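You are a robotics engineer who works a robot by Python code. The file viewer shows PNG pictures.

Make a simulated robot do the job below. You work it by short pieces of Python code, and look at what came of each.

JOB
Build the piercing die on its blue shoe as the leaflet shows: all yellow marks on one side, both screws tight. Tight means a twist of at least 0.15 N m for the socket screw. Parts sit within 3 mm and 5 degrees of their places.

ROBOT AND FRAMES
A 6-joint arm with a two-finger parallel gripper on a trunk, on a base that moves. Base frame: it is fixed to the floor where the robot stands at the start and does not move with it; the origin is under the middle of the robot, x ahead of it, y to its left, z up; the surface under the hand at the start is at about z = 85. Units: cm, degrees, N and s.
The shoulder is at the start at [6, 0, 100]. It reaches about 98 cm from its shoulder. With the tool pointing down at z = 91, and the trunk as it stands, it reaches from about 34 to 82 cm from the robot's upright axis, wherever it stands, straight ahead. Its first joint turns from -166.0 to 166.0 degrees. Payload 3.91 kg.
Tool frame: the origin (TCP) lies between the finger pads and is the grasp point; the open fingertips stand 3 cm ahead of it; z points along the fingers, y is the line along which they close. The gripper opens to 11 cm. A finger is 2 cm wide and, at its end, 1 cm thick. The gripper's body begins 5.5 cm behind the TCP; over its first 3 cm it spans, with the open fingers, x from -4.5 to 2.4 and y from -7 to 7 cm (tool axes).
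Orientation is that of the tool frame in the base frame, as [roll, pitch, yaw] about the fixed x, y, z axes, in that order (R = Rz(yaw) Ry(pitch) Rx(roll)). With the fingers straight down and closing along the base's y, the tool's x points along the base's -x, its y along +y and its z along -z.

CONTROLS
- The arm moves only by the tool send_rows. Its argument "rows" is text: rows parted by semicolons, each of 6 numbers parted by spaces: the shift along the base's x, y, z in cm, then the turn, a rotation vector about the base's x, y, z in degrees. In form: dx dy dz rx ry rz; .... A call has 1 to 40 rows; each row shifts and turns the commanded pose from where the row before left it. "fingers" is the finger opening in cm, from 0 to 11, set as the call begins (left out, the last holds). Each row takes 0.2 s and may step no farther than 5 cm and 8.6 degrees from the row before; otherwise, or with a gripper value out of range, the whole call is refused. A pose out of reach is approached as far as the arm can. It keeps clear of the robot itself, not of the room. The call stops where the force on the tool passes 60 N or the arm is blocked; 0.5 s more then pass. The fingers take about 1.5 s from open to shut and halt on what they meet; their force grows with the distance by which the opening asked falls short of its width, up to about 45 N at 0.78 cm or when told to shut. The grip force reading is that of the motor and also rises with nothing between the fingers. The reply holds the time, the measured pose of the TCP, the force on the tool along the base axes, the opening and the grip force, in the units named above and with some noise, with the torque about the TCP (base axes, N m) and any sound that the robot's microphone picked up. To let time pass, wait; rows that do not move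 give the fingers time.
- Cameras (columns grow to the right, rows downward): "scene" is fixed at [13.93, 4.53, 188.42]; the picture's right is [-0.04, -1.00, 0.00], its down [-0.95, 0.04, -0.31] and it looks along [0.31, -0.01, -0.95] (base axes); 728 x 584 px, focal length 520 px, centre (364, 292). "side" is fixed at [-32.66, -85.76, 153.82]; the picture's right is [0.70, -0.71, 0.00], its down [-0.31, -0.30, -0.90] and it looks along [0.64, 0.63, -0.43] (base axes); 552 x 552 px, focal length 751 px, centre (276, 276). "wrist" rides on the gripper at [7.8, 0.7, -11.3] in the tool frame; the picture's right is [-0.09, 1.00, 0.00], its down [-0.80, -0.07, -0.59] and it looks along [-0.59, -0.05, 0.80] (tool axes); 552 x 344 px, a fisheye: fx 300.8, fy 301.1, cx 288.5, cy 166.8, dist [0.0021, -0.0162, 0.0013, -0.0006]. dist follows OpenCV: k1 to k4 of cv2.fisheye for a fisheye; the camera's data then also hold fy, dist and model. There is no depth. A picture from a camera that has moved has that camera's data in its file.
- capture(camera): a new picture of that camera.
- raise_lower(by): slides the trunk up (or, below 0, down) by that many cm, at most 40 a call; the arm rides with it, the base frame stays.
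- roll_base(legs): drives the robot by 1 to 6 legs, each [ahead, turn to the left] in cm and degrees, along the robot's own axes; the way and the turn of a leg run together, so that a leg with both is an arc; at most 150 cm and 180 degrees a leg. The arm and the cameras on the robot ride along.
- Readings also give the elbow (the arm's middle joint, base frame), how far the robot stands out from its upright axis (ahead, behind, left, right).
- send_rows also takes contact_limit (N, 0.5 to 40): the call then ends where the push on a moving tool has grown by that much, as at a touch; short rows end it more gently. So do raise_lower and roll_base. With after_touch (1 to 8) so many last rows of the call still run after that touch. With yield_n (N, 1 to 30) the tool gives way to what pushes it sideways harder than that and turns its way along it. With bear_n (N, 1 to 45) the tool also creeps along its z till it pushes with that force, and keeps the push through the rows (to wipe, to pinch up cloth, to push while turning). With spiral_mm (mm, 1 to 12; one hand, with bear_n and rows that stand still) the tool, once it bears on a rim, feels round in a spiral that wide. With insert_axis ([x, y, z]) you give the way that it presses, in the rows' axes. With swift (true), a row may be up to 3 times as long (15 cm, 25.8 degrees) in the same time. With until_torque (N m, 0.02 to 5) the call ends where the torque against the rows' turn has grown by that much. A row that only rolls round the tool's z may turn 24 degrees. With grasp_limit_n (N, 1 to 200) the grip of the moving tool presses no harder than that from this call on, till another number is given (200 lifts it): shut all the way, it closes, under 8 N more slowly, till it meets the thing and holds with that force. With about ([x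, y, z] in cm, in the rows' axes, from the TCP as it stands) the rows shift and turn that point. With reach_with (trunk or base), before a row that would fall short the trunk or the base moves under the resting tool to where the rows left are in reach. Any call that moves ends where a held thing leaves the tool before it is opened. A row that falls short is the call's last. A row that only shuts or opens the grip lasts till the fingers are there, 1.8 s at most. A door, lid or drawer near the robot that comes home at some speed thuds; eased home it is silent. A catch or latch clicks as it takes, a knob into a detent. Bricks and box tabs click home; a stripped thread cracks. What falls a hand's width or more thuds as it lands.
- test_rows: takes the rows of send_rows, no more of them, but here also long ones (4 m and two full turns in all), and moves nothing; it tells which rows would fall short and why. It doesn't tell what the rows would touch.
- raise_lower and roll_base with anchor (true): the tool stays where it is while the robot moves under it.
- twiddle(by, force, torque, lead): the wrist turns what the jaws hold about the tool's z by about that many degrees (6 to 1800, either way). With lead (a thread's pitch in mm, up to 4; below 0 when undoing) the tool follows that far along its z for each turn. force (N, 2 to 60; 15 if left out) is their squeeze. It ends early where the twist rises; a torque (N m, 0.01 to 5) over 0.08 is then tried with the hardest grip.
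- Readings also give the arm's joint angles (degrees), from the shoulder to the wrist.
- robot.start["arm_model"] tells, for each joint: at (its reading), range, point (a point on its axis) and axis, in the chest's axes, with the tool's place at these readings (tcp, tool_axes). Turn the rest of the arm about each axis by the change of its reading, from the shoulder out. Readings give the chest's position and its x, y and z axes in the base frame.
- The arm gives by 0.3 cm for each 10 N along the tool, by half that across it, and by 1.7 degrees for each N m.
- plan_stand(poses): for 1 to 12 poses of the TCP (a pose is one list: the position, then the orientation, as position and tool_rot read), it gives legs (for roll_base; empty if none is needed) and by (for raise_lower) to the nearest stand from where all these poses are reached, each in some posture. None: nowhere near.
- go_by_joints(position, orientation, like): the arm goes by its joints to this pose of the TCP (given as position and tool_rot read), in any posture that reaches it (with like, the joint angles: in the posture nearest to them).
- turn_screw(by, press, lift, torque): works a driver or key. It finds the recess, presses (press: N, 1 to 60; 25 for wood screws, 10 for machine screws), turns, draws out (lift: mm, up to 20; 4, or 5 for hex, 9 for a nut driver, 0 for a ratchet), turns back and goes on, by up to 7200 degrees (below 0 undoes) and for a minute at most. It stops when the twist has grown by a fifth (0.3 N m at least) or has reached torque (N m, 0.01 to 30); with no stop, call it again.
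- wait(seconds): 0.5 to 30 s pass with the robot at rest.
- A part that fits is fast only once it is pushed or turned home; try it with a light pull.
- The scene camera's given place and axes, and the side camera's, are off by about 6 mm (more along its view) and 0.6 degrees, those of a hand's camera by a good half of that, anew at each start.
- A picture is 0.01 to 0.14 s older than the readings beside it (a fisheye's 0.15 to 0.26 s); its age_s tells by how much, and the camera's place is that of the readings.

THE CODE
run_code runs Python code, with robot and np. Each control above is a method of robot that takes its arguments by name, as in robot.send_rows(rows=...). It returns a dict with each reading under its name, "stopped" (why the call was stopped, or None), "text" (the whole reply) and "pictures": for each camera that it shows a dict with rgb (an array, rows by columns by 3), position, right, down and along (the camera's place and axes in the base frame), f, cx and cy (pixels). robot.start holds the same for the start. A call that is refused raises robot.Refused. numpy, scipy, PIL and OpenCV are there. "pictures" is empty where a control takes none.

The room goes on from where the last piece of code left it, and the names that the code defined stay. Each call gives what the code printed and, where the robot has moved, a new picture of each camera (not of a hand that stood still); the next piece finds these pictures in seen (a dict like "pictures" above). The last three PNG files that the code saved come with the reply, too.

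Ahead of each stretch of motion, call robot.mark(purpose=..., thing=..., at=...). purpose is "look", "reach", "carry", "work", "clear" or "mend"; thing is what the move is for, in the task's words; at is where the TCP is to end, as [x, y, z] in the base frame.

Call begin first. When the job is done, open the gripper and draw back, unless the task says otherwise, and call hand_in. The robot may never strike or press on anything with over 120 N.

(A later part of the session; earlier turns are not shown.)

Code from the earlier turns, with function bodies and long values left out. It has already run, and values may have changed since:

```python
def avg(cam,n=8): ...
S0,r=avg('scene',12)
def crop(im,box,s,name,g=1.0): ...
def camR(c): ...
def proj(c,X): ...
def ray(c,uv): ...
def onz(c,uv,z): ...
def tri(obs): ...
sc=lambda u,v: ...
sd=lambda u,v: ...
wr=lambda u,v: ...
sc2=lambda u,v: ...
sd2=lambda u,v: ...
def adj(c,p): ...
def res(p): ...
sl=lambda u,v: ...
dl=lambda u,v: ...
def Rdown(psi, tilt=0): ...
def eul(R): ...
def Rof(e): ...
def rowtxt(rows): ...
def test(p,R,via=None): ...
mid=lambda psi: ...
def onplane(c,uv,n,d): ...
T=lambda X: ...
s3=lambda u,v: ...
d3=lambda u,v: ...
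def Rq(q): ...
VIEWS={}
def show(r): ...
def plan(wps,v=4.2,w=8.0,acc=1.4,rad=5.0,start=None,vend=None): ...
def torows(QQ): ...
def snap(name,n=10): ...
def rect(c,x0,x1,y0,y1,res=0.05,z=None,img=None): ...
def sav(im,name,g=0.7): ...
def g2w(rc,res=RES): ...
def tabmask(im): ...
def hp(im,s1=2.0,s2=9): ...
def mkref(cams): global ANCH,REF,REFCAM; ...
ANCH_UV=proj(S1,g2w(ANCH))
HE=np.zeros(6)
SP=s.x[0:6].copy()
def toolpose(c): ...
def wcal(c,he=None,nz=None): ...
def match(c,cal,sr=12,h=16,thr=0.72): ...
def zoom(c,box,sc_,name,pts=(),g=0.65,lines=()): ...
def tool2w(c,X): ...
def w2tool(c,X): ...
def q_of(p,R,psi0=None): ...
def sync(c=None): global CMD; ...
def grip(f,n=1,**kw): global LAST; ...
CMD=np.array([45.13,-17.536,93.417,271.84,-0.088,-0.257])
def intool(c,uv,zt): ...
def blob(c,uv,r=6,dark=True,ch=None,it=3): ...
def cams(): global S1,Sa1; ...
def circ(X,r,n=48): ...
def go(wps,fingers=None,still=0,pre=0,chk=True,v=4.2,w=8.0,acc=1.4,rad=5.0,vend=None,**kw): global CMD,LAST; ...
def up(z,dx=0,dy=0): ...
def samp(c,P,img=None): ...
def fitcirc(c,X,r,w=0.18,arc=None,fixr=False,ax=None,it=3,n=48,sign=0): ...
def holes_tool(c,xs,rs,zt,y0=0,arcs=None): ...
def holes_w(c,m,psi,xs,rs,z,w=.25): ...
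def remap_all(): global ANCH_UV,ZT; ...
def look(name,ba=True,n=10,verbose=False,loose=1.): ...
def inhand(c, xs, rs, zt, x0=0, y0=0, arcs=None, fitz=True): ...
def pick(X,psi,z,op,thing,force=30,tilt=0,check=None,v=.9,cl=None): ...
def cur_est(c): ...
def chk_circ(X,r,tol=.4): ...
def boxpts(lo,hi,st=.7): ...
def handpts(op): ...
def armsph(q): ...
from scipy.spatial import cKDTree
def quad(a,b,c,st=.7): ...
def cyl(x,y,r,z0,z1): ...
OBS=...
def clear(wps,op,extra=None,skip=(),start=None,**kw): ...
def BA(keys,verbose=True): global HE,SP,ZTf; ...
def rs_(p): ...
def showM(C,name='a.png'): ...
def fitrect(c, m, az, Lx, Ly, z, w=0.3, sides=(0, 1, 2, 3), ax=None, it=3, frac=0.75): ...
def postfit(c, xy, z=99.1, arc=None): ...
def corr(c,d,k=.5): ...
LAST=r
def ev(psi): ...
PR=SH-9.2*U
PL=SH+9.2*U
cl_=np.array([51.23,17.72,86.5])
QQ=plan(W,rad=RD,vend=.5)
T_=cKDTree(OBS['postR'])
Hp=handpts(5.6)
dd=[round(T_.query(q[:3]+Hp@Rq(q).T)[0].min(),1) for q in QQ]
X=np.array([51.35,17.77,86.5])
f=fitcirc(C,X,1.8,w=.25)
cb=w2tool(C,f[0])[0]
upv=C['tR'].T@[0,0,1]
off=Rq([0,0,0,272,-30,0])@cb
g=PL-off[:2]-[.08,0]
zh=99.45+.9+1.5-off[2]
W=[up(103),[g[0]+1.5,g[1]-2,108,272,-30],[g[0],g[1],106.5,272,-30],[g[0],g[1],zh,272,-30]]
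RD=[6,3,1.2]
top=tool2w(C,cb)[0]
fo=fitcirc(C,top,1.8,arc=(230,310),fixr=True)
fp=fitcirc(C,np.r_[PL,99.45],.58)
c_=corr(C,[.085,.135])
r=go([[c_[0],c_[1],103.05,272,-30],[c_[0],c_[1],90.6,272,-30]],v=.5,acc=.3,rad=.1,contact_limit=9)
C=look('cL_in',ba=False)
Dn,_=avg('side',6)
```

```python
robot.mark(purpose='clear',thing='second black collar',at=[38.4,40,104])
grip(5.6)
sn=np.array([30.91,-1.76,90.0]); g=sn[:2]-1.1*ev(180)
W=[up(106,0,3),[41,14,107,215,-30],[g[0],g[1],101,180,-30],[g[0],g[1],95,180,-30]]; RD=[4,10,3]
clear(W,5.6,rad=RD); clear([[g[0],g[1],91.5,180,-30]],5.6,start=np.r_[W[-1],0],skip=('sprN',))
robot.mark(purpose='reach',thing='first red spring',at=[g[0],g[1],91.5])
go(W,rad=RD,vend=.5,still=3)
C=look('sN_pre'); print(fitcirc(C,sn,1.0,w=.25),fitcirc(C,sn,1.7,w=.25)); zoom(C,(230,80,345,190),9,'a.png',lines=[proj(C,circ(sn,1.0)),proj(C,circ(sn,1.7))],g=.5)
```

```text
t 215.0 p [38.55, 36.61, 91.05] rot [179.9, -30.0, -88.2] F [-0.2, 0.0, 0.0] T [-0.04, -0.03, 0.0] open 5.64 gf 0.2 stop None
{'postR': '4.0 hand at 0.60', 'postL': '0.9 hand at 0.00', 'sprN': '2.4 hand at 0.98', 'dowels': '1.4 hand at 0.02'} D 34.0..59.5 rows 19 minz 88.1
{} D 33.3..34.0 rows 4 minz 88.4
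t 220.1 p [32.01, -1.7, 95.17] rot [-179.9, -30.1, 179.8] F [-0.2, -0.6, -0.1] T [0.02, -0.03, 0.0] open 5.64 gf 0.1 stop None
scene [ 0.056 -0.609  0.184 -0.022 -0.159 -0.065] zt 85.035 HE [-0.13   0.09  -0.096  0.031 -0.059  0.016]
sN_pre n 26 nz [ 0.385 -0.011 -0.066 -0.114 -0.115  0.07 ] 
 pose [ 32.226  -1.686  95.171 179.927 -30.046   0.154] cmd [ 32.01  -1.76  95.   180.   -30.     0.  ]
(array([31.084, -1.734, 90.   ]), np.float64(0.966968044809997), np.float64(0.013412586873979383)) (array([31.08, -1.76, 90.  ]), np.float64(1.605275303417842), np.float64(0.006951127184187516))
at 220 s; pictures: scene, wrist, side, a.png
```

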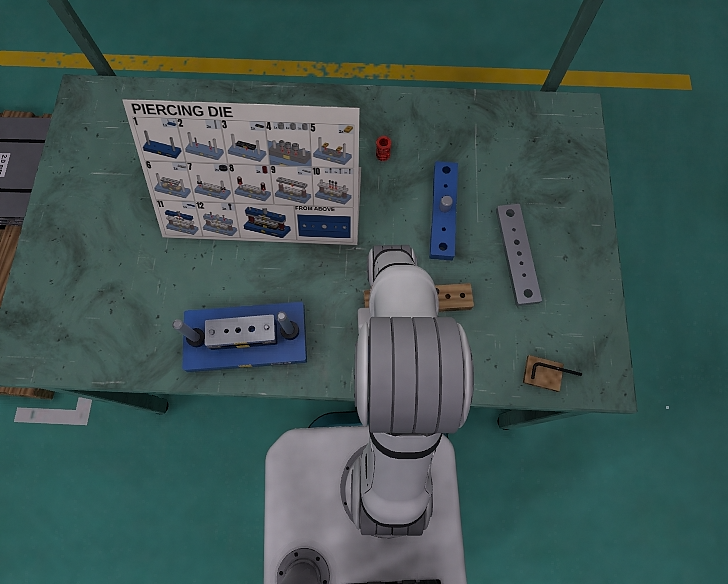

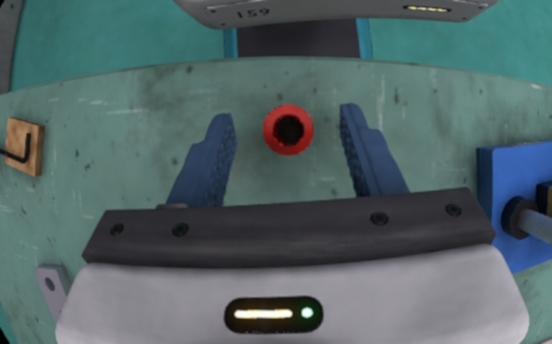

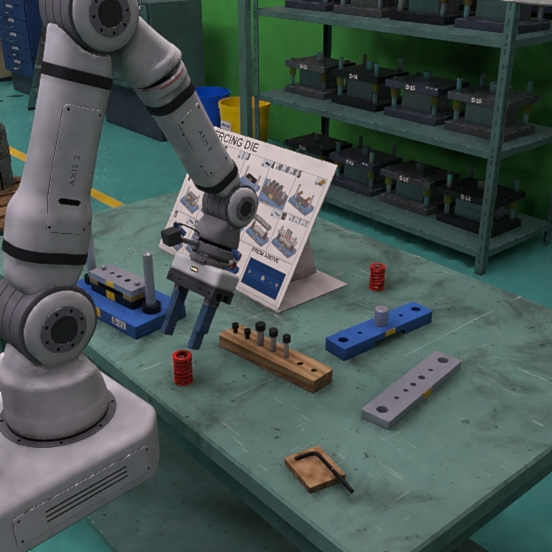

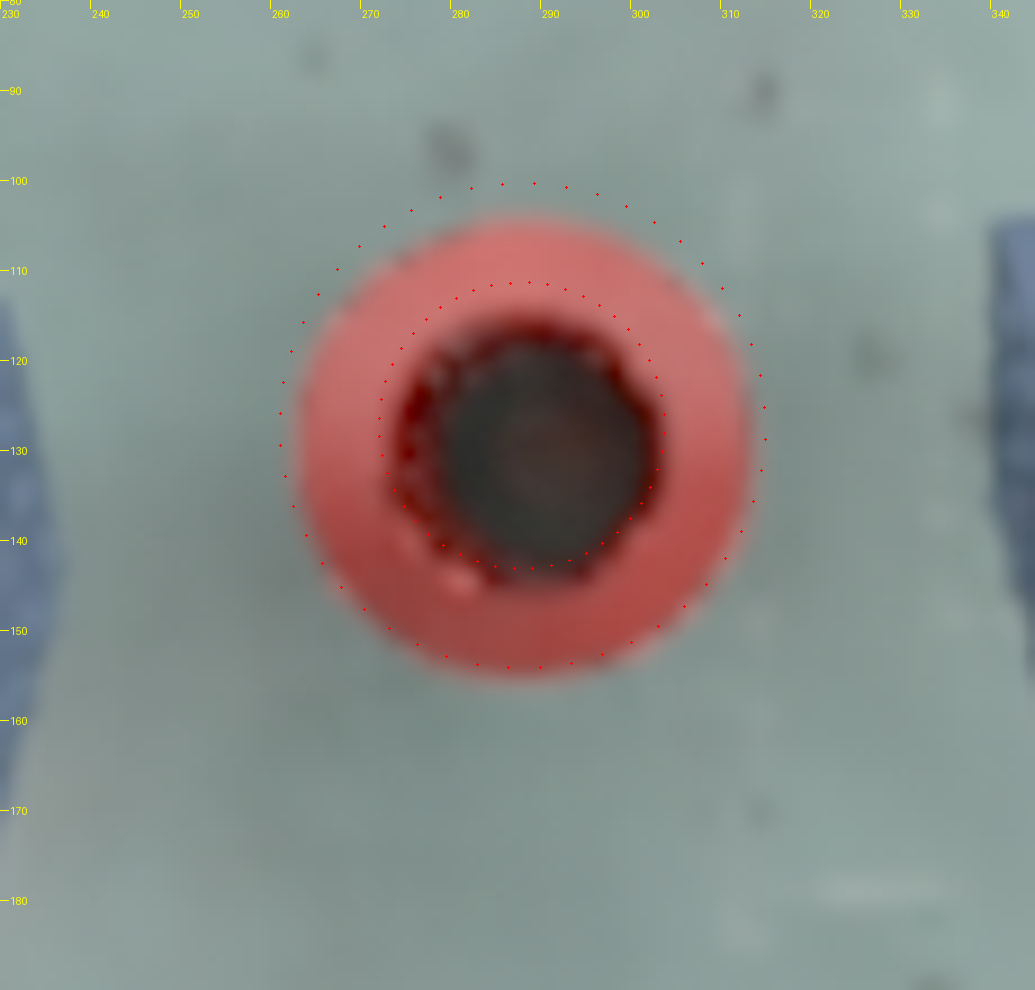

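```python
print(LAST['text'])
for k in ['sN_pre','cR_over','cL_over']: VIEWS[k]['loose']=4
BA(list(VIEWS),False); C=wcal(VIEWS['sN_pre']); print(VIEWS['sN_pre']['nz'],q_of(C['tp'],C['tR'])); f=fitcirc(C,[31.05,-1.76,90],1.6,w=.25); print(f)
X=f[0]
r=pick([CMD[0],CMD[1]-.05],180,91.45,5.2,'first red spring',20,tilt=-30,check=lambda c:chk_circ(X-[.1,0,0],1.6,.5)(c),cl=8,v=.5)
assert 2.8<r['opening']<3.4
C=look('sN_grip',ba=False,loose=4); f=fitcirc(C,tool2w(C,[.15,0,1.85])[0],1.6,w=.3); cb=w2tool(C,f[0])[0]; upv=C['tR'].T@[0,0,1]; print(f,cb,upv)
zoom(C,(230,80,345,190),9,'a.png',lines=[proj(C,circ(f[0],1.6)),proj(C,circ(f[0]-[0,0,5],.97))],g=.5)
```

```text
clock: 220.1
position: [32.01, -1.7, 95.17]
tool_rot: [-179.9, -30.1, 179.8]
contact_force: [-0.2, -0.6, -0.1]
mean force: [0.06, -0.09, 0.01]
ft_torque: [0.02, -0.03, 0.0]
opening: 5.64
gripper_force: 0.1
joint angles: [3.0, 11.7, 0.0, 139.3, -1.8, 59.1, -1.6]
elbow: [21.0, -0.55, 143.27]
joints allow a turn about the tool's z of: [170.0, -170.0]
trunk travel left (down, up): [-47.5, 13.5]
robot x, y, heading: [3.51, 0.14, 0.1]
stands out: [44.4, 26.0, 26.3, 26.3]
chest position: [3.31, -0.03, 105.05]
chest axes: [[1.0, -0.0001, -0.0001], [0.0001, 1.0, 0.0], [0.0001, 0.0, 1.0]]
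stops so far: 1
scene [ 0.094 -0.599  0.123 -0.03  -0.154 -0.051] zt 85.008 HE [-0.126  0.089 -0.059  0.026 -0.043 -0.005]
[-1.437  0.126 -0.181  0.19   1.142  0.211] [ 30.404  -1.55   95.057 180.247 -31.302  -0.201]
(array([31.082, -1.888, 90.   ]), np.float64(1.6918803552981259), np.float64(0.05718216145843402))
t 222.2 p [32.07, -1.97, 91.62] rot [-179.9, -30.1, 179.8] F [-0.4, -0.2, 0.0] T [-0.02, 0.0, -0.01] open 5.24 gf 0.1 stop None
check [30.828 -1.679 90.   ] 1.595412920416609 0.008592767394088015
t 223.7 p [32.06, -1.99, 91.47] rot [-179.9, -30.1, 179.8] F [0.0, 0.4, 0.2] T [0.05, 0.05, 0.04] open 3.19 gf 17.6 stop None
sN_grip n 21 nz None 
 pose [ 31.956  -1.923  91.558 179.902 -30.141   0.056] cmd [ 32.01  -1.81  91.45 180.   -30.     0.  ]
(array([30.71 , -1.913, 90.034]), np.float64(1.5916219326950496), np.float64(0.006414282855825927)) [0.312 0.01  1.944] [ 0.502 -0.001 -0.865]
at 224 s; pictures: scene, wrist, side, a.png
```

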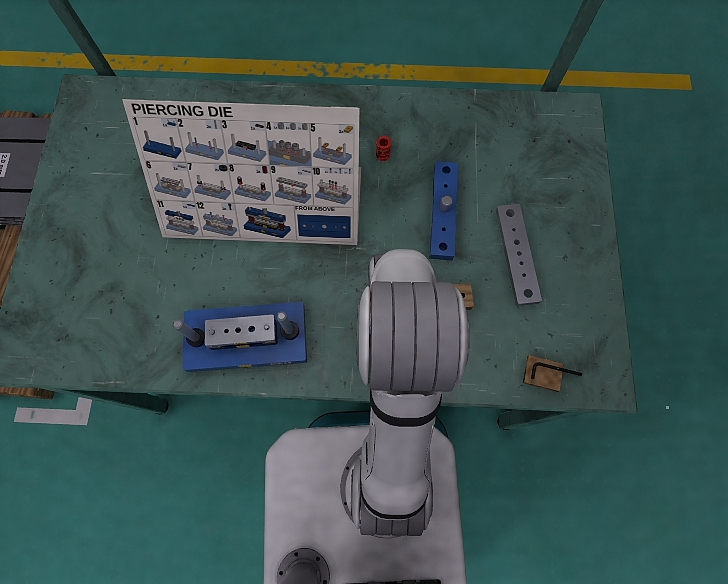

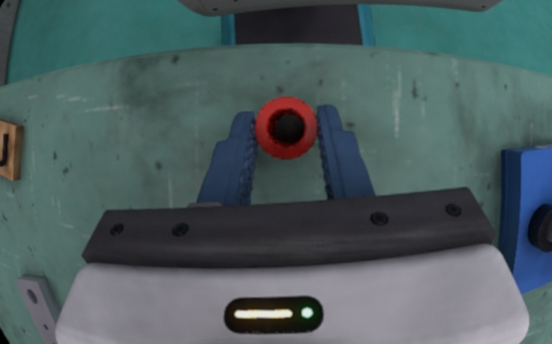

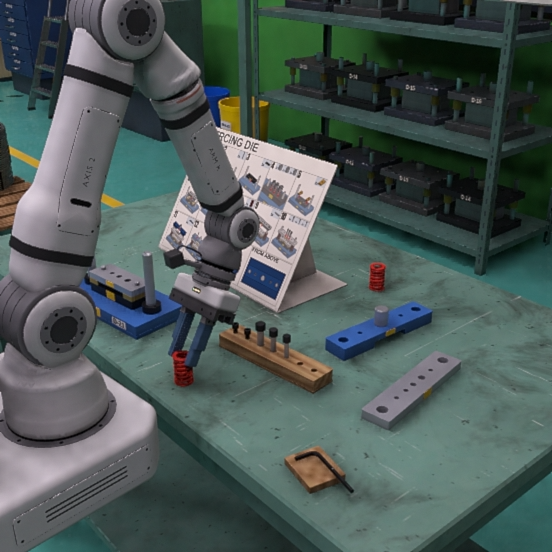

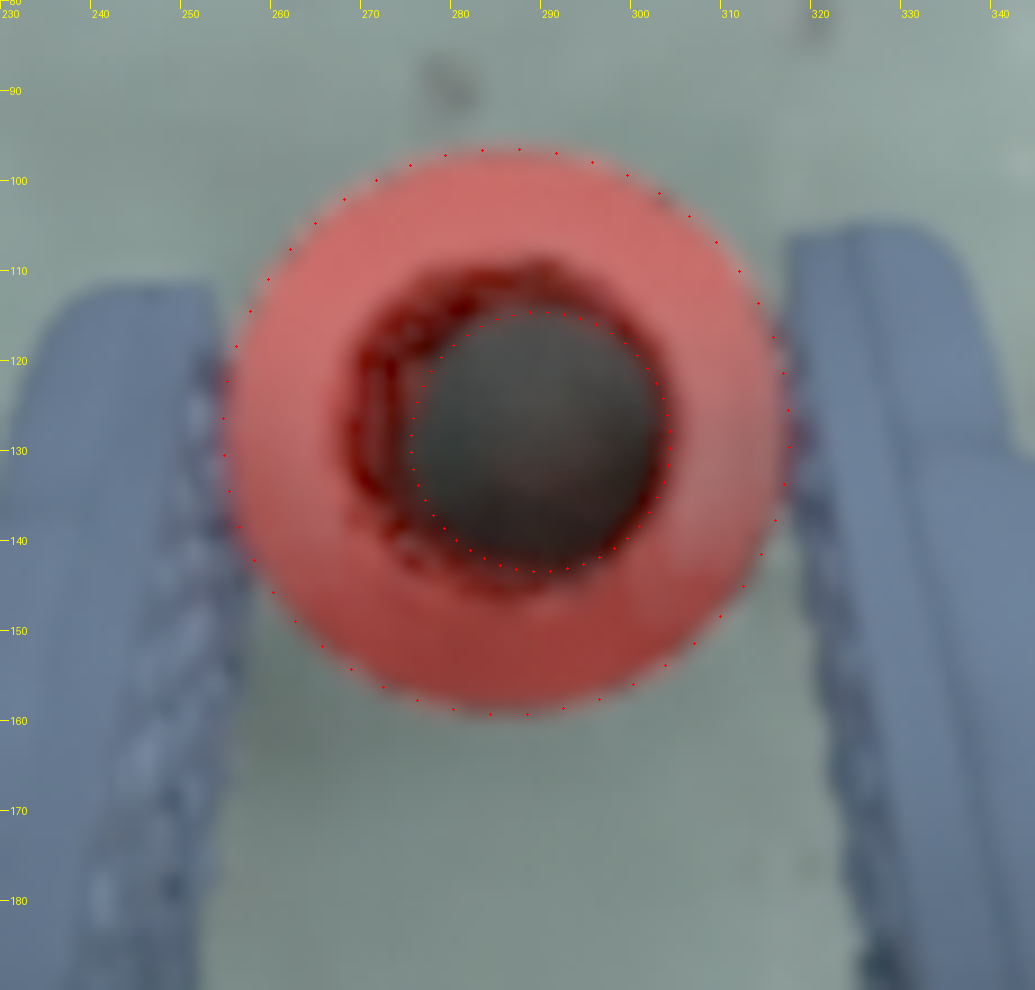

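```python
def BA(keys,verbose=True):
    global HE,SP,ZTf
    keys=list(keys); lo=np.array([VIEWS[k].get('loose',1.) for k in keys])[:,None]
    def vres(k,A,he,nz):
        c=VIEWS[k]; M=c['m']
        if len(M)==0: return np.zeros(0)
        cal=wcal(c,he,nz); X=A[M[:,0].astype(int)]
        d=np.linalg.norm(X-cal['position'],axis=1); sig=np.hypot(0.025*300/d,0.18)
        return ((proj(cal,X)-M[:,1:3])/sig[:,None]).ravel()
    def res(p,split=False):
        zt=p[6]; he=p[7:13]; A=onz(adj(S0,p[:6]),ANCH_UV,zt)
        o=[vres(k,A,he,p[13+6*j:19+6*j]) for j,k in enumerate(keys)]
        if split: return o
        o+=[p[:3]/.45,p[3:6]/.4,[(zt-85.0)/.02],he[:3]/.25,he[3:]/.25,(p[13:].reshape(-1,6)/[.06,.06,.06,.06,.06,.06]/lo).ravel()]
        return np.concatenate(o)
    p=np.r_[SP,ZTf,HE,np.concatenate([VIEWS[k].get('nz',np.zeros(6)) for k in keys])]
    n=len(res(p)); Sp=np.zeros((n,len(p)),bool); Sp[:,:13]=True; i=0
    for j,k in enumerate(keys): m_=2*len(VIEWS[k]['m']); Sp[i:i+m_,13+6*j:19+6*j]=True; i+=m_
    Sp[i+13:,13:]=np.eye(6*len(keys),dtype=bool)
    from scipy.optimize._numdiff import approx_derivative, group_columns
    J=approx_derivative(res,p,method='2-point',abs_step=1e-5,sparsity=(Sp,group_columns(Sp))).toarray()
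    for it in range(12):
        f=res(p); w=np.ones(n); w[:i]=1/(1+f[:i]**2/4) if it>1 else 1/np.sqrt(1+f[:i]**2/4)
        dp=np.linalg.solve(J.T@(J*w[:,None]),-J.T@(w*f)); p=p+dp
        if it>2 and abs(dp).max()<1e-3: break
    SP=p[:6]; ZTf=p[6]; HE=p[7:13]
    for j,(k,e) in enumerate(zip(keys,res(p,True))):
        VIEWS[k]['nz']=p[13+6*j:19+6*j]
        if verbose: print(k,len(e)//2,'med %.2f'%np.median(abs(e)) if len(e) else '',VIEWS[k]['nz'])
    print('scene',SP,'zt %.3f'%ZTf,'HE',HE); cams()
for k in ['sN_pre','cR_over','cL_over','sN_grip']: VIEWS[k]['loose']=1.5; VIEWS[k]['nz']=np.zeros(6)
BA(list(VIEWS),False)
for k in list(VIEWS)[-14:]: print(k,len(VIEWS[k]['m']),VIEWS[k]['nz'])
off=Rq([0,0,0,180,-30.1,0])@cb; g=PL-off[:2]-[.04,-.08]; zh=99.45+.9+5-off[2]; print(off,zh)
W=[up(99),[g[0]+1,g[1]-16,110.5,180,-30.1],[g[0],g[1],110.5,180,-30.1],[g[0],g[1],zh,180,-30.1]]; RD=[5,8,2]
clear(W,3.2,rad=RD,extra=circ([0,0,-5],1.6,12)@Rq([0,0,0,180,-30,0])+cb,skip=('sprN',))
```

```text
scene [ 0.07  -0.605  0.145 -0.026 -0.16  -0.058] zt 85.019 HE [-0.129  0.09  -0.075  0.029 -0.049  0.006]
str_grip 7 [ 0.042  0.025  0.016  0.009 -0.022 -0.033]
str_over 7 [ 0.099  0.016  0.037 -0.009 -0.016  0.044]
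str_in 8 [-0.049 -0.072  0.035 -0.01   0.008 -0.026]
str_rel 8 [-0.082 -0.083 -0.015 -0.013  0.027  0.005]
cR_pre 30 [-0.028 -0.015  0.029  0.056 -0.002  0.004]
cR_grip 23 [-0.076  0.067 -0.111  0.039 -0.014  0.016]
cR_over 13 [ 0.109 -0.166 -0.019 -0.036 -0.033 -0.095]
cR_in 6 [ 0.004 -0.029 -0.039 -0.006 -0.004  0.035]
cL_pre 5 [0.013 0.058 0.003 0.006 0.003 0.009]
cL_grip 4 [ 0.023 -0.053  0.097 -0.015  0.008 -0.006]
cL_over 19 [ 0.065 -0.03  -0.029  0.001 -0.046 -0.13 ]
cL_in 17 [ 0.056  0.068 -0.025 -0.013  0.015  0.03 ]
sN_pre 26 [ 0.161  0.007 -0.105 -0.089 -0.004  0.019]
sN_grip 21 [ 0.079 -0.006  0.016 -0.038  0.005  0.023]
[-1.245  0.01  -1.525] 106.87543072180864
{'postR': '2.2 hand at 0.51', 'postL': '1.3 hand at 0.98'} D 33.3..58.5 rows 16 minz 84.9
at 224 s; pictures: none, as the robot has not moved
```

```python
W=[up(101),[g[0]+1,g[1]-20,111.5,180,-30.1],[g[0],g[1],110.5,180,-30.1],[g[0],g[1],zh,180,-30.1]]
clear(W,3.2,rad=RD,extra=circ([0,0,-5],1.6,12)@Rq([0,0,0,180,-30,0])+cb,skip=('sprN',))
robot.mark(purpose='carry',thing='first red spring',at=[g[0],g[1],95.8])
go(W,rad=RD,vend=.4,still=3); OBS.pop('sprN')
C=look('sN_over',loose=1.5); top=tool2w(C,cb)[0]; bot=top-5*C['tR']@upv
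zoom(C,(240,85,335,175),11,'a.png',lines=[proj(C,circ(top,1.6)),proj(C,circ(bot,.97)),proj(C,circ(np.r_[PL,99.45],.58))],g=.5)
fo=fitcirc(C,top,1.6,w=.15); fb=fitcirc(C,bot,.97,w=.12); fp=fitcirc(C,np.r_[PL,99.45],.58,w=.2); print(top,bot,fo,fb,fp,PL,sep='\n')
```

```text
{'postR': '4.2 hand at 0.51', 'postL': '1.3 hand at 0.98'} D 33.3..58.5 rows 16 minz 84.9
t 228.4 p [39.72, 35.74, 106.8] rot [-179.9, -30.1, 179.8] F [0.5, -0.2, -1.6] T [0.02, 0.01, 0.0] open 3.19 gf 18.1 stop None
scene [ 0.079 -0.614  0.15  -0.022 -0.155 -0.056] zt 85.020 HE [-0.129  0.089 -0.076  0.028 -0.048  0.005]
sN_over n 31 nz [ 0.019  0.014 -0.011  0.011  0.016 -0.056] 
 pose [ 39.665  35.781 106.888 179.893 -30.158   0.098] cmd [ 39.624  35.893 106.875 180.    -30.1     0.   ]
[ 38.419  35.79  105.363]
[ 38.417  35.786 100.363]
(array([ 38.445,  35.796, 105.363]), np.float64(1.590866492405397), np.float64(0.0054548260616381055))
(array([ 38.394,  35.827, 100.363]), np.float64(1.045939289774216), np.float64(0.014089578031887151))
(array([38.46 , 35.839, 99.45 ]), np.float64(0.5475423452940957), np.float64(0.014599170647429134))
[38.419 35.823]
at 228 s; pictures: scene, wrist, side, a.png
```

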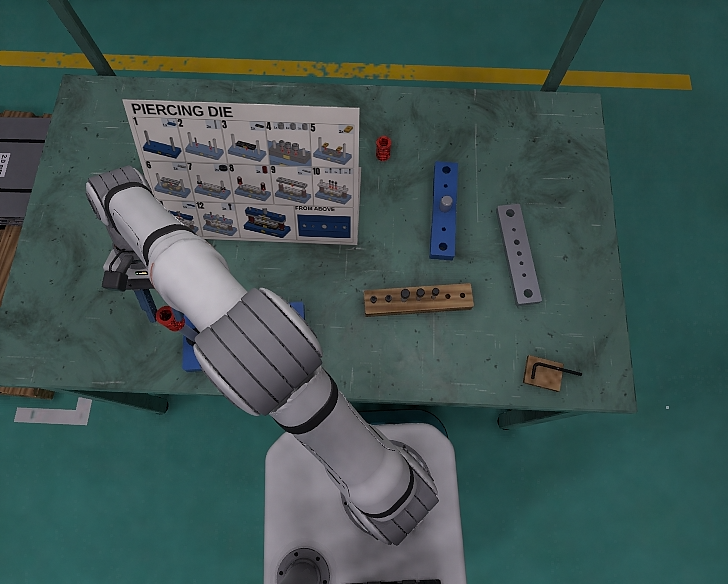

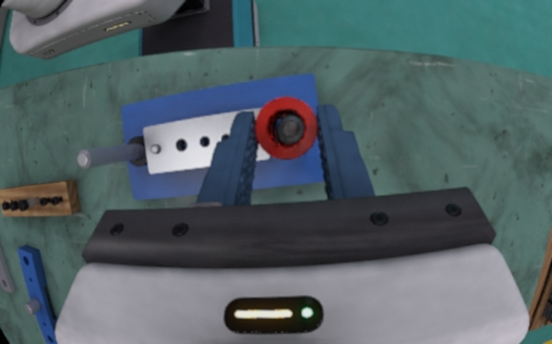

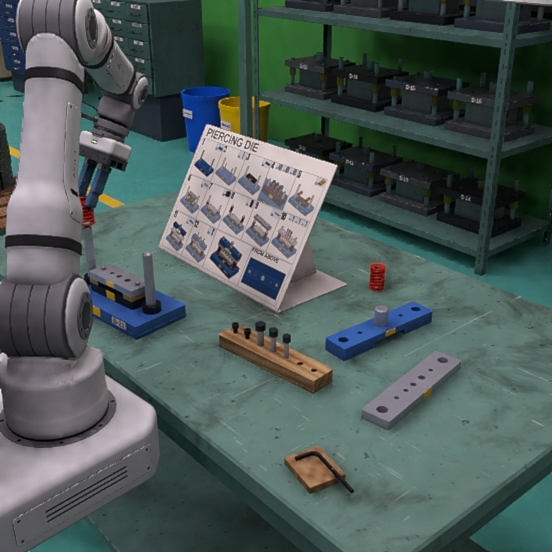

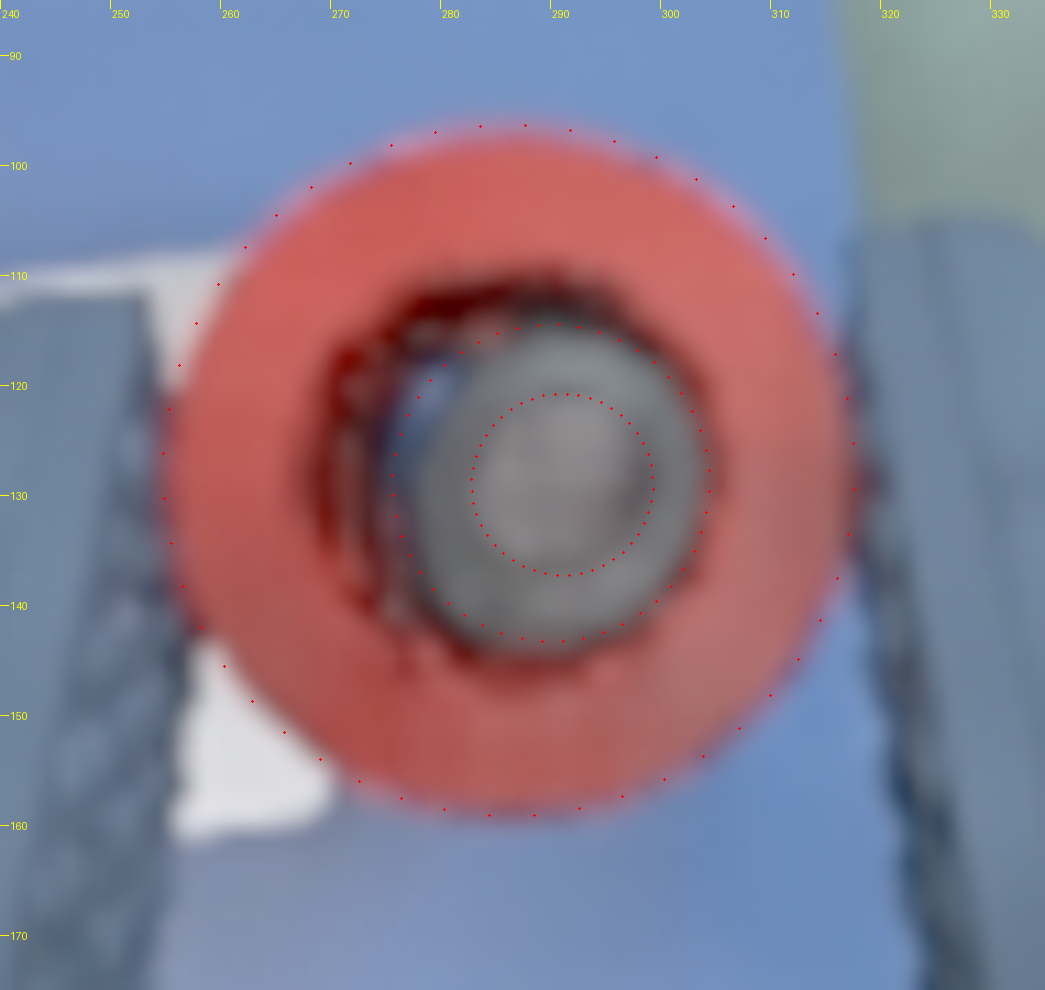

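```python
c_=corr(C,[.02,.04])
r=go([[c_[0],c_[1],106.3,180,-30.1],[c_[0],c_[1],95.3,180,-30.1]],v=.5,acc=.3,rad=.1,contact_limit=8)
C=look('sN_in',ba=False)
Dn,_=avg('side',6); zoom(Dn,(60,215,180,330),9,'b.png')
```

```text
err [ 0.063 -0.129] want [39.707 35.804] cmd [39.655 35.869]
t 234.1 p [39.68, 35.74, 95.87] rot [-180.0, -30.2, 179.9] F [-0.4, 0.1, 0.2] T [0.02, 0.0, -0.01] open 3.17 gf 17.2 stop stopped in row 25: the force on the tool changed by as much as was asked; the commanded pose now lies on the row's line, as far along as the tool got
sN_in n 35 nz None 
 pose [ 39.682  35.758  95.826 179.965 -30.199  -0.046] cmd [ 39.655  35.869  95.869 180.    -30.1     0.   ]
at 234 s; pictures: scene, wrist, side, b.png
```

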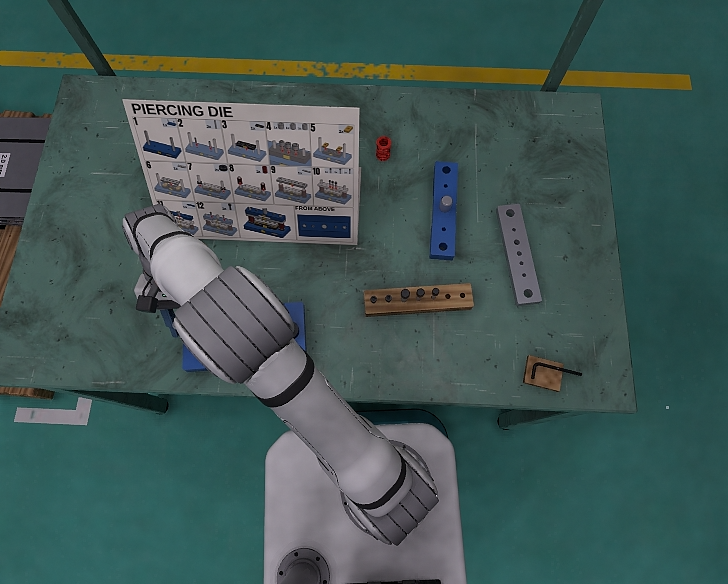

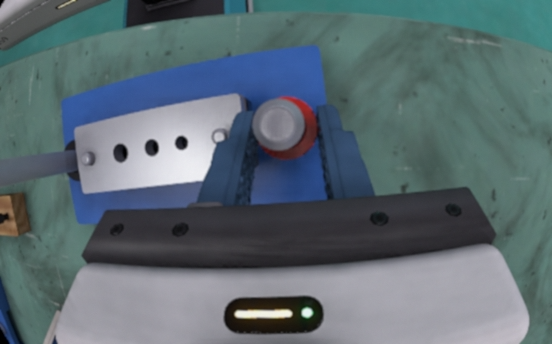

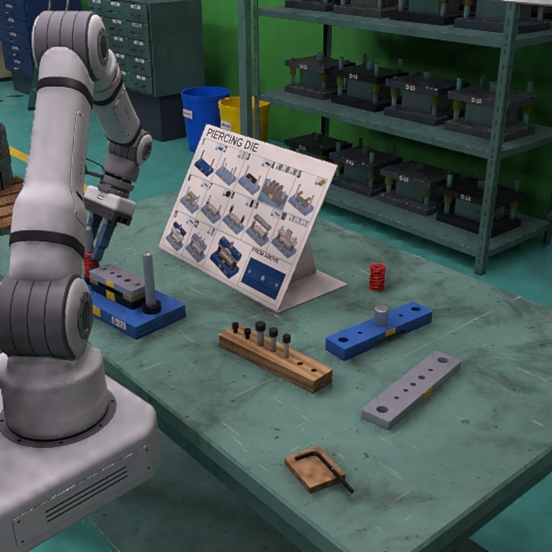

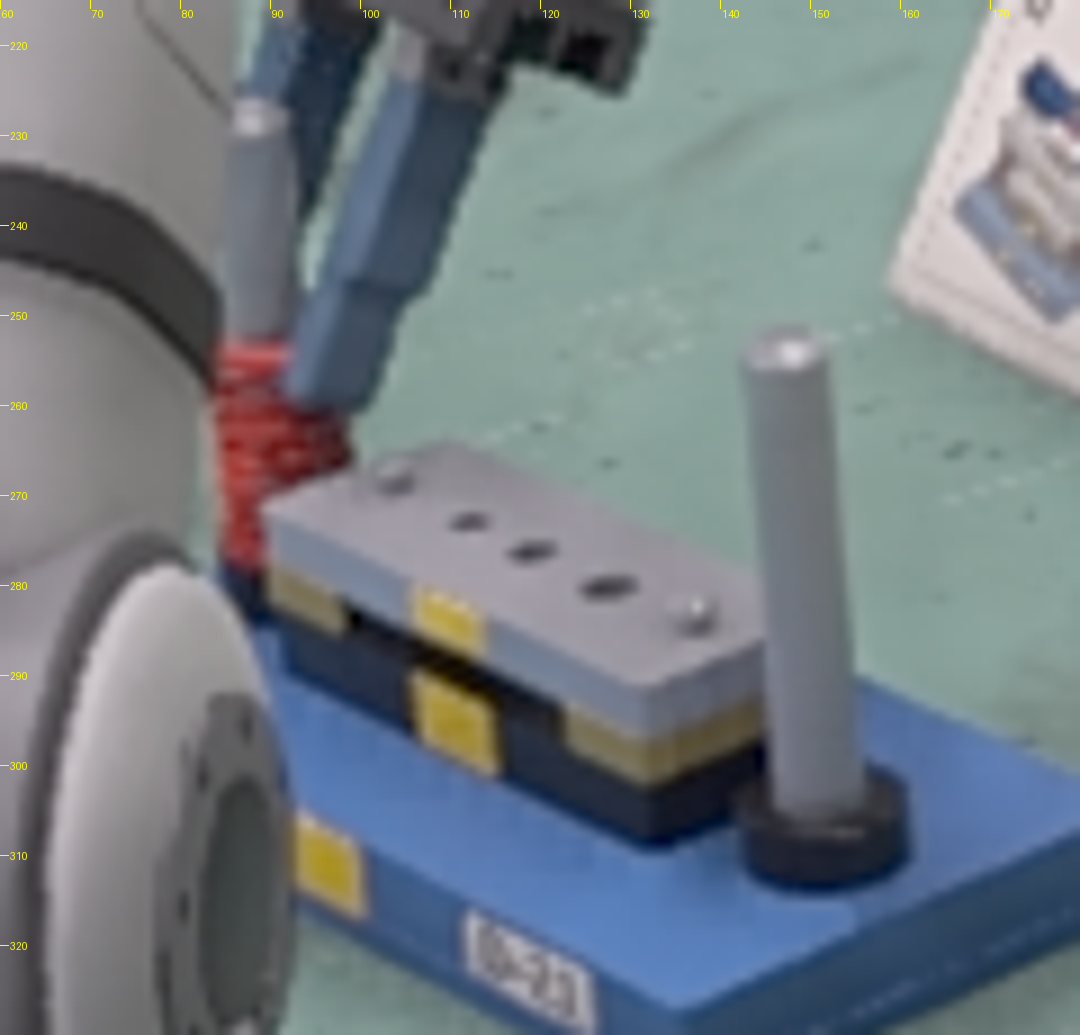

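```python
robot.mark(purpose='clear',thing='first red spring',at=[42,35.8,105])
grip(5.0)
sf=np.array([80.38,-3.31,90.0]); g=sf[:2]-1.1*ev(88)
W=[up(106,2.5,0),[48,5,107,130,-30],[70,-13,102,92,-30],[g[0],g[1]-.5,98,88,-30],[g[0],g[1],94.8,88,-30]]; RD=[4,12,8,2]
clear(W,5.2,rad=RD); clear([[g[0],g[1],91.5,88,-30]],5.2,start=np.r_[W[-1],0],skip=('sprF',))
QQ=plan(W,rad=RD,vend=.5); print(len(QQ),robot.test_rows(rows=rowtxt(torows(QQ)))['text'])
```

```text
t 234.7 p [39.69, 35.75, 95.85] rot [-180.0, -30.2, 179.9] F [0.1, 0.4, 0.9] T [-0.03, 0.02, -0.01] open 4.98 gf 0.1 stop None
{'postR': '5.2 hand at 0.31', 'postL': '1.7 hand at 0.03', 'sprF': '2.1 hand at 0.99', 'dowels': '1.0 hand at 0.00'} D 50.1..72.9 rows 23 minz 91.7
{} D 72.4..72.7 rows 4 minz 88.4
27 every row is in reach
at 235 s; pictures: scene, wrist, side
```

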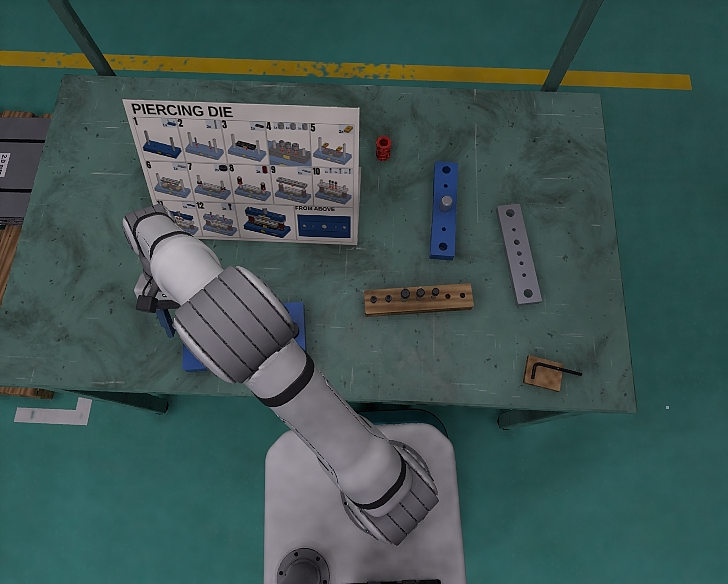

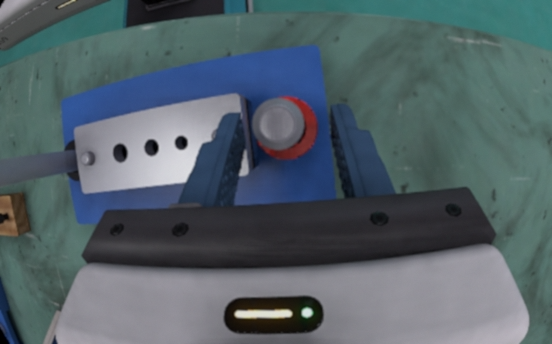

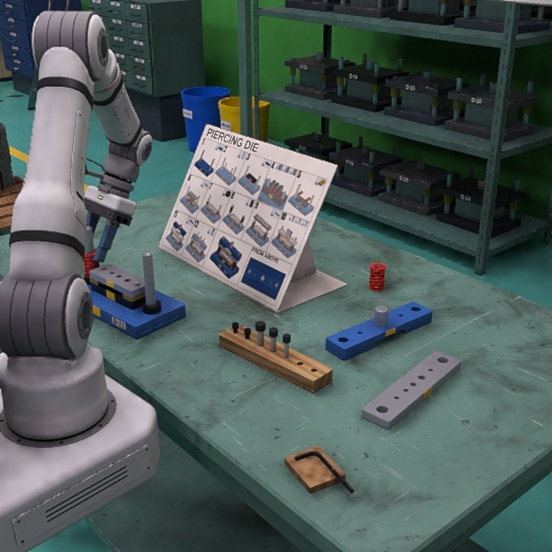

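```python
robot.mark(purpose='reach',thing='second red spring',at=[g[0],g[1],91.5])
go(W,rad=RD,vend=.5,still=3,fingers=5.2)
C=look('sF_pre',loose=1.5); f=fitcirc(C,sf,1.6,w=.3); print(f, w2tool(C,f[0]))
```

```text
t 240.5 p [80.32, -4.6, 94.79] rot [-179.9, -30.2, 87.9] F [0.4, 0.6, -0.4] T [0.02, -0.02, 0.01] open 5.15 gf 0.1 stop None
scene [ 0.086 -0.615  0.144 -0.021 -0.153 -0.057] zt 85.020 HE [-0.132  0.093 -0.075  0.033 -0.044  0.01 ]
sF_pre n 23 nz [ 0.054 -0.045 -0.048  0.05   0.072 -0.063] 
 pose [ 80.31   -4.528  94.831  87.883 -30.224   0.219] cmd [ 80.342  -4.409  94.8    88.    -30.      0.   ]
(array([80.323, -3.33 , 90.   ]), np.float64(1.5861557131466528), np.float64(0.01067783361777065)) [[-1.397 -0.013  4.777]]
at 241 s; pictures: scene, wrist, side
```

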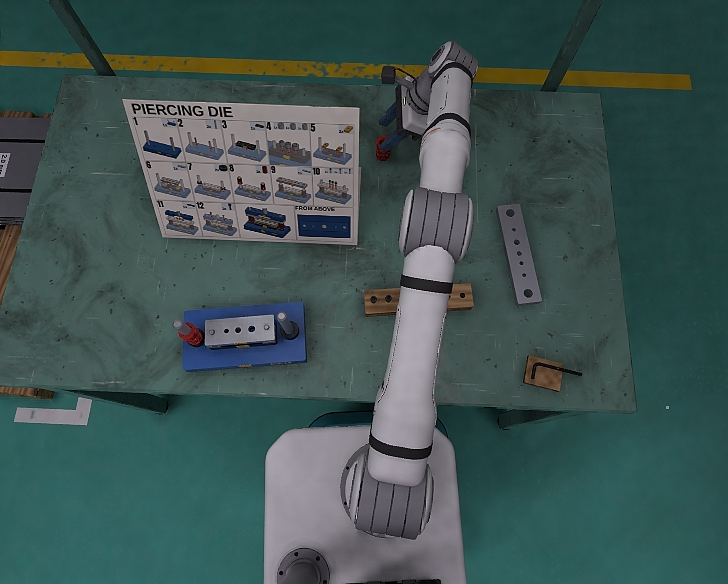

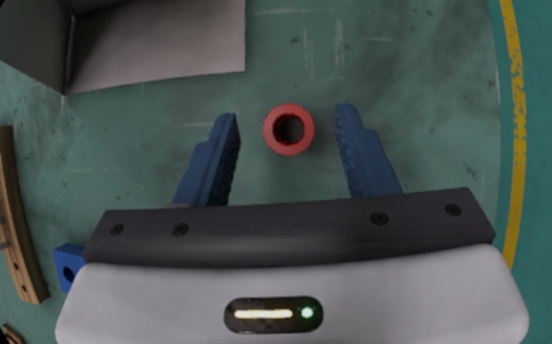

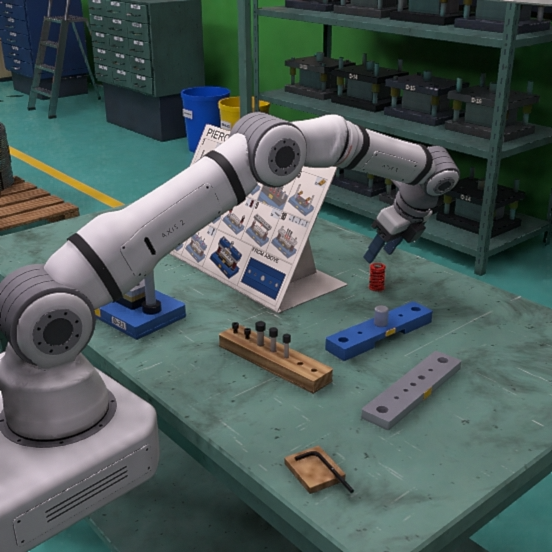

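```python
X=f[0]
r=pick([80.31,-4.38],88,91.45,5.2,'second red spring',20,tilt=-30,check=chk_circ(X,1.6,.5),cl=8,v=.5)
assert 2.8<r['opening']<3.4
C=look('sF_grip',ba=False,loose=1.5); f=fitcirc(C,np.r_[X[:2],90.0],1.6,w=.3); cb=w2tool(C,f[0])[0]; upv=C['tR'].T@[0,0,1]; print(f,cb,upv)
off=Rq([0,0,0,92,-30.1,0])@cb; g=PR-off[:2]-[.06,-.05]; zh=99.45+.9+5-off[2]; print(off,zh)
W=[up(98,-.3,-1.5),[68,-14,103,90,-30.1],[46,-2,110,92,-30.1],[g[0],g[1],111.5,92,-30.1],[g[0],g[1],zh,92,-30.1]]; RD=[3,8,10,2.2]
clear(W,3.2,rad=RD,extra=circ([0,0,-5],1.6,12)@Rq([0,0,0,92,-30,0])+cb,skip=('sprF',))
robot.mark(purpose='carry',thing='second red spring',at=[g[0],g[1],95.8])
go(W,rad=RD,vend=.4,still=3); OBS.pop('sprF')
C=look('sF_over',loose=1.5); top=tool2w(C,cb)[0]; bot=top-5*C['tR']@upv
zoom(C,(240,85,335,175),11,'a.png',lines=[proj(C,circ(top,1.6)),proj(C,circ(bot,.97)),proj(C,circ(np.r_[PR,99.45],.58))],g=.5)
fo=fitcirc(C,top,1.6,w=.15); fb=fitcirc(C,bot,.97,w=.12); fp=fitcirc(C,np.r_[PR,99.45],.58,w=.2); print(top,bot,fo,fb,fp,PR,sep='\n')
```

```text
t 242.6 p [80.24, -4.43, 91.45] rot [-179.9, -30.2, 87.9] F [0.8, 0.2, 0.1] T [0.04, -0.01, 0.0] open 5.15 gf 0.1 stop None
check [80.361 -3.187 90.   ] 1.582898013584291 0.006808579357756559
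t 244.1 p [80.33, -4.51, 91.45] rot [-179.7, -30.2, 87.8] F [0.0, 0.5, -0.3] T [-0.02, -0.02, 0.0] open 3.21 gf 16.3 stop None
sF_grip n 24 nz None 
 pose [ 80.325  -4.514  91.372  87.895 -30.123   0.332] cmd [ 80.31  -4.38  91.45  88.   -30.     0.  ]
(array([80.363, -3.362, 90.   ]), np.float64(1.5873032775663687), np.float64(0.010376778484435079)) [0.308 0.006 1.765] [ 0.502 -0.005 -0.865]
[-0.034  1.151 -1.372] 106.72219213348588
{'postR': '1.4 hand at 0.98'} D 36.4..72.6 rows 20 minz 85.1
t 249.4 p [38.91, 16.04, 106.7] rot [179.9, -30.0, 91.8] F [0.1, -0.7, -1.1] T [0.01, -0.01, 0.03] open 3.21 gf 16.6 stop None
scene [ 0.087 -0.615  0.145 -0.02  -0.152 -0.059] zt 85.020 HE [-0.132  0.095 -0.076  0.034 -0.042  0.012]
sF_over n 13 nz [ 0.054 -0.043  0.001 -0.016 -0.005  0.06 ] 
 pose [ 39.04   16.169 106.779  91.829 -30.032  -0.161] cmd [ 39.115  16.336 106.722  92.    -30.1     0.   ]
[ 39.014  17.319 105.406]
[ 39.052  17.312 100.406]
(array([ 39.017,  17.305, 105.406]), np.float64(1.5958862983557514), np.float64(0.012548468270088903))
(array([ 39.073,  17.246, 100.406]), np.float64(1.033823300089826), np.float64(0.0141716731896262))
(array([39.093, 17.444, 99.45 ]), np.float64(0.560264624231397), np.float64(0.008112917341946212))
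[39.141 17.437]
at 249 s; pictures: scene, wrist, side, a.png
```

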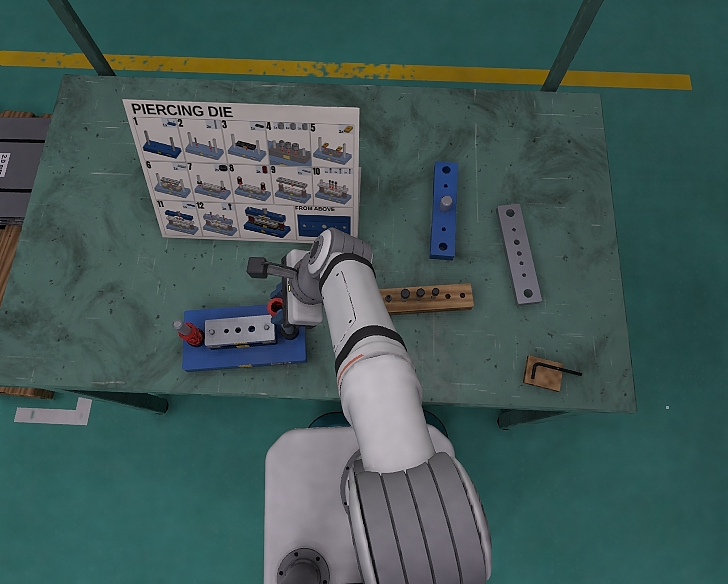

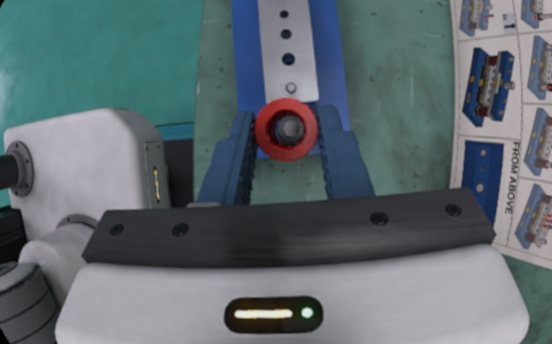

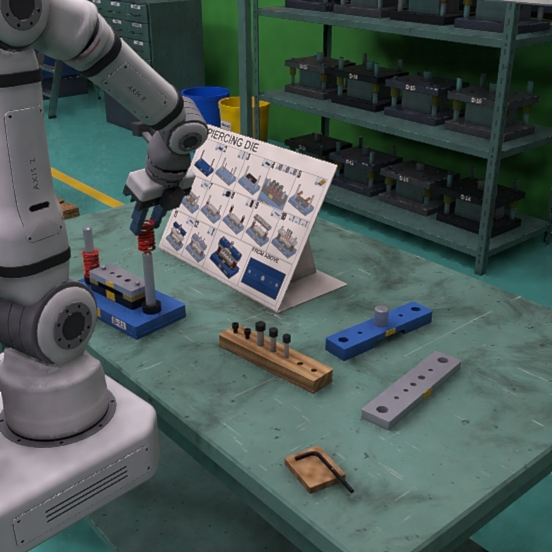

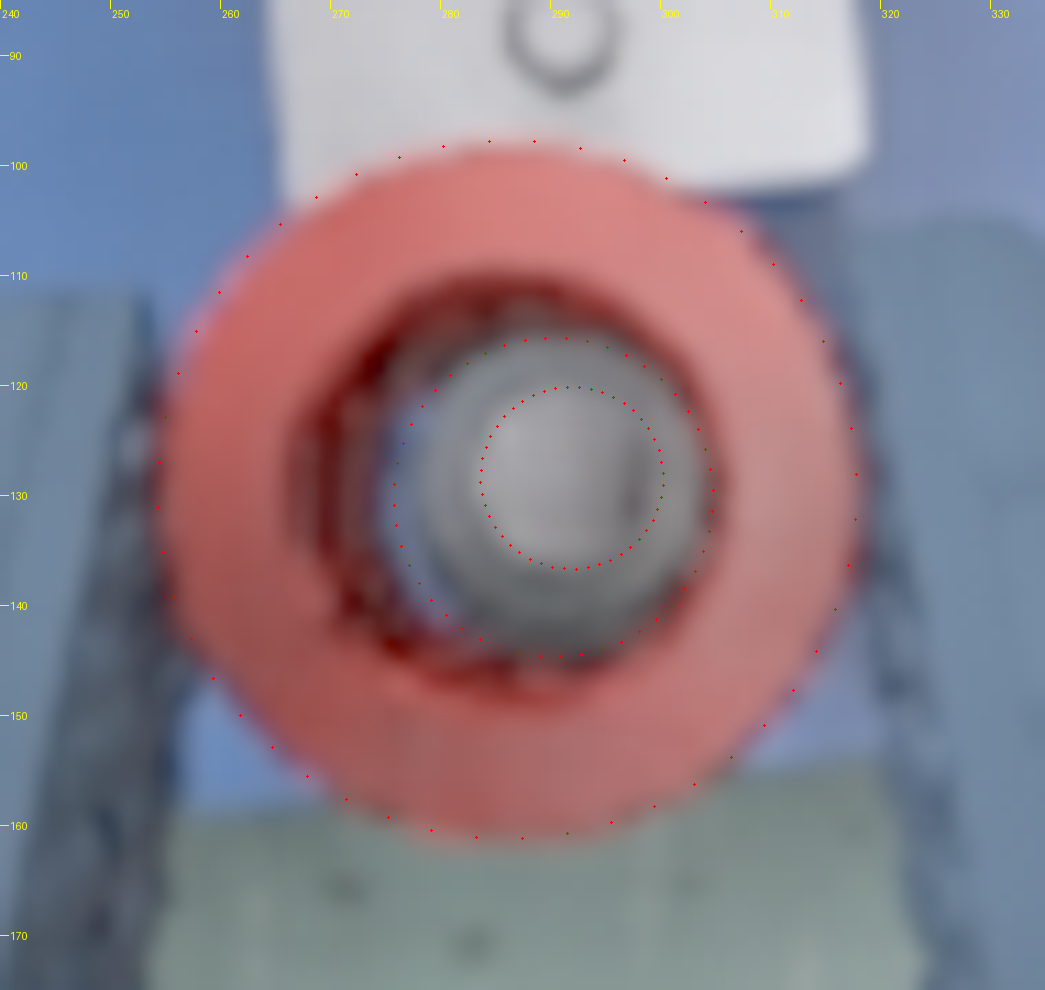

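```python
c_=corr(C,[.05,.13])
r=go([[c_[0],c_[1],106.15,92,-30.1],[c_[0],c_[1],95.15,92,-30.1]],v=.5,acc=.3,rad=.1,contact_limit=8)
C=look('sF_in',ba=False)
Dn,_=avg('side',6); zoom(Dn,(60,215,190,330),8,'b.png')
Sn,_=avg('scene',8); Sn1=adj(Sn,SP)
PP=([9.2,5.2,2.5,.3,-2.28,-5.2,-9.2],[.95,.4,.44,.545,.645,.4,.95])
pm,ppsi=holes_w(Sn1,[54.54,-30.61],184.1,*PP,86.62); print(fitrect(Sn1,pm,ppsi,22.6,5,86.62))
```

```text
err [-0.127 -0.219] want [39.038 16.247] cmd [39.081 16.357]
t 255.0 p [39.11, 16.17, 95.72] rot [179.9, -30.2, 91.7] F [0.5, 1.1, 0.6] T [0.08, 0.02, 0.02] open 3.21 gf 17.0 stop stopped in row 25: the force on the tool changed by as much as was asked; the commanded pose now lies on the row's line, as far along as the tool got
sF_in n 7 nz None 
 pose [ 39.01   16.343  95.657  91.768 -30.185   0.017] cmd [ 39.081  16.357  95.719  92.    -30.1     0.   ]
hole 9.2 [ 45.347 -31.284  86.62 ] 0.917 0.0118
hole 5.2 [ 49.344 -30.999  86.62 ] 0.396 0.013
hole 2.5 [ 51.983 -30.808  86.62 ] 0.386 0.0137
hole 0.3 [ 54.201 -30.648  86.62 ] 0.507 0.0197
hole -2.28 [ 56.787 -30.472  86.62 ] 0.599 0.0095
hole -5.2 [ 59.731 -30.273  86.62 ] 0.375 0.0141
hole -9.2 [ 63.694 -29.972  86.62 ] 0.919 0.0176
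mid [ 54.515 -30.631  86.62 ] psi 184.062012648846 scale 1.0004638912085233
(array([ 54.507, -30.619,  86.62 ]), np.float64(184.01243633778816), np.float64(22.433029533270812), np.float64(5.017204480756659), np.float64(0.021389367583994016))
at 255 s; pictures: scene, wrist, side, b.png
```

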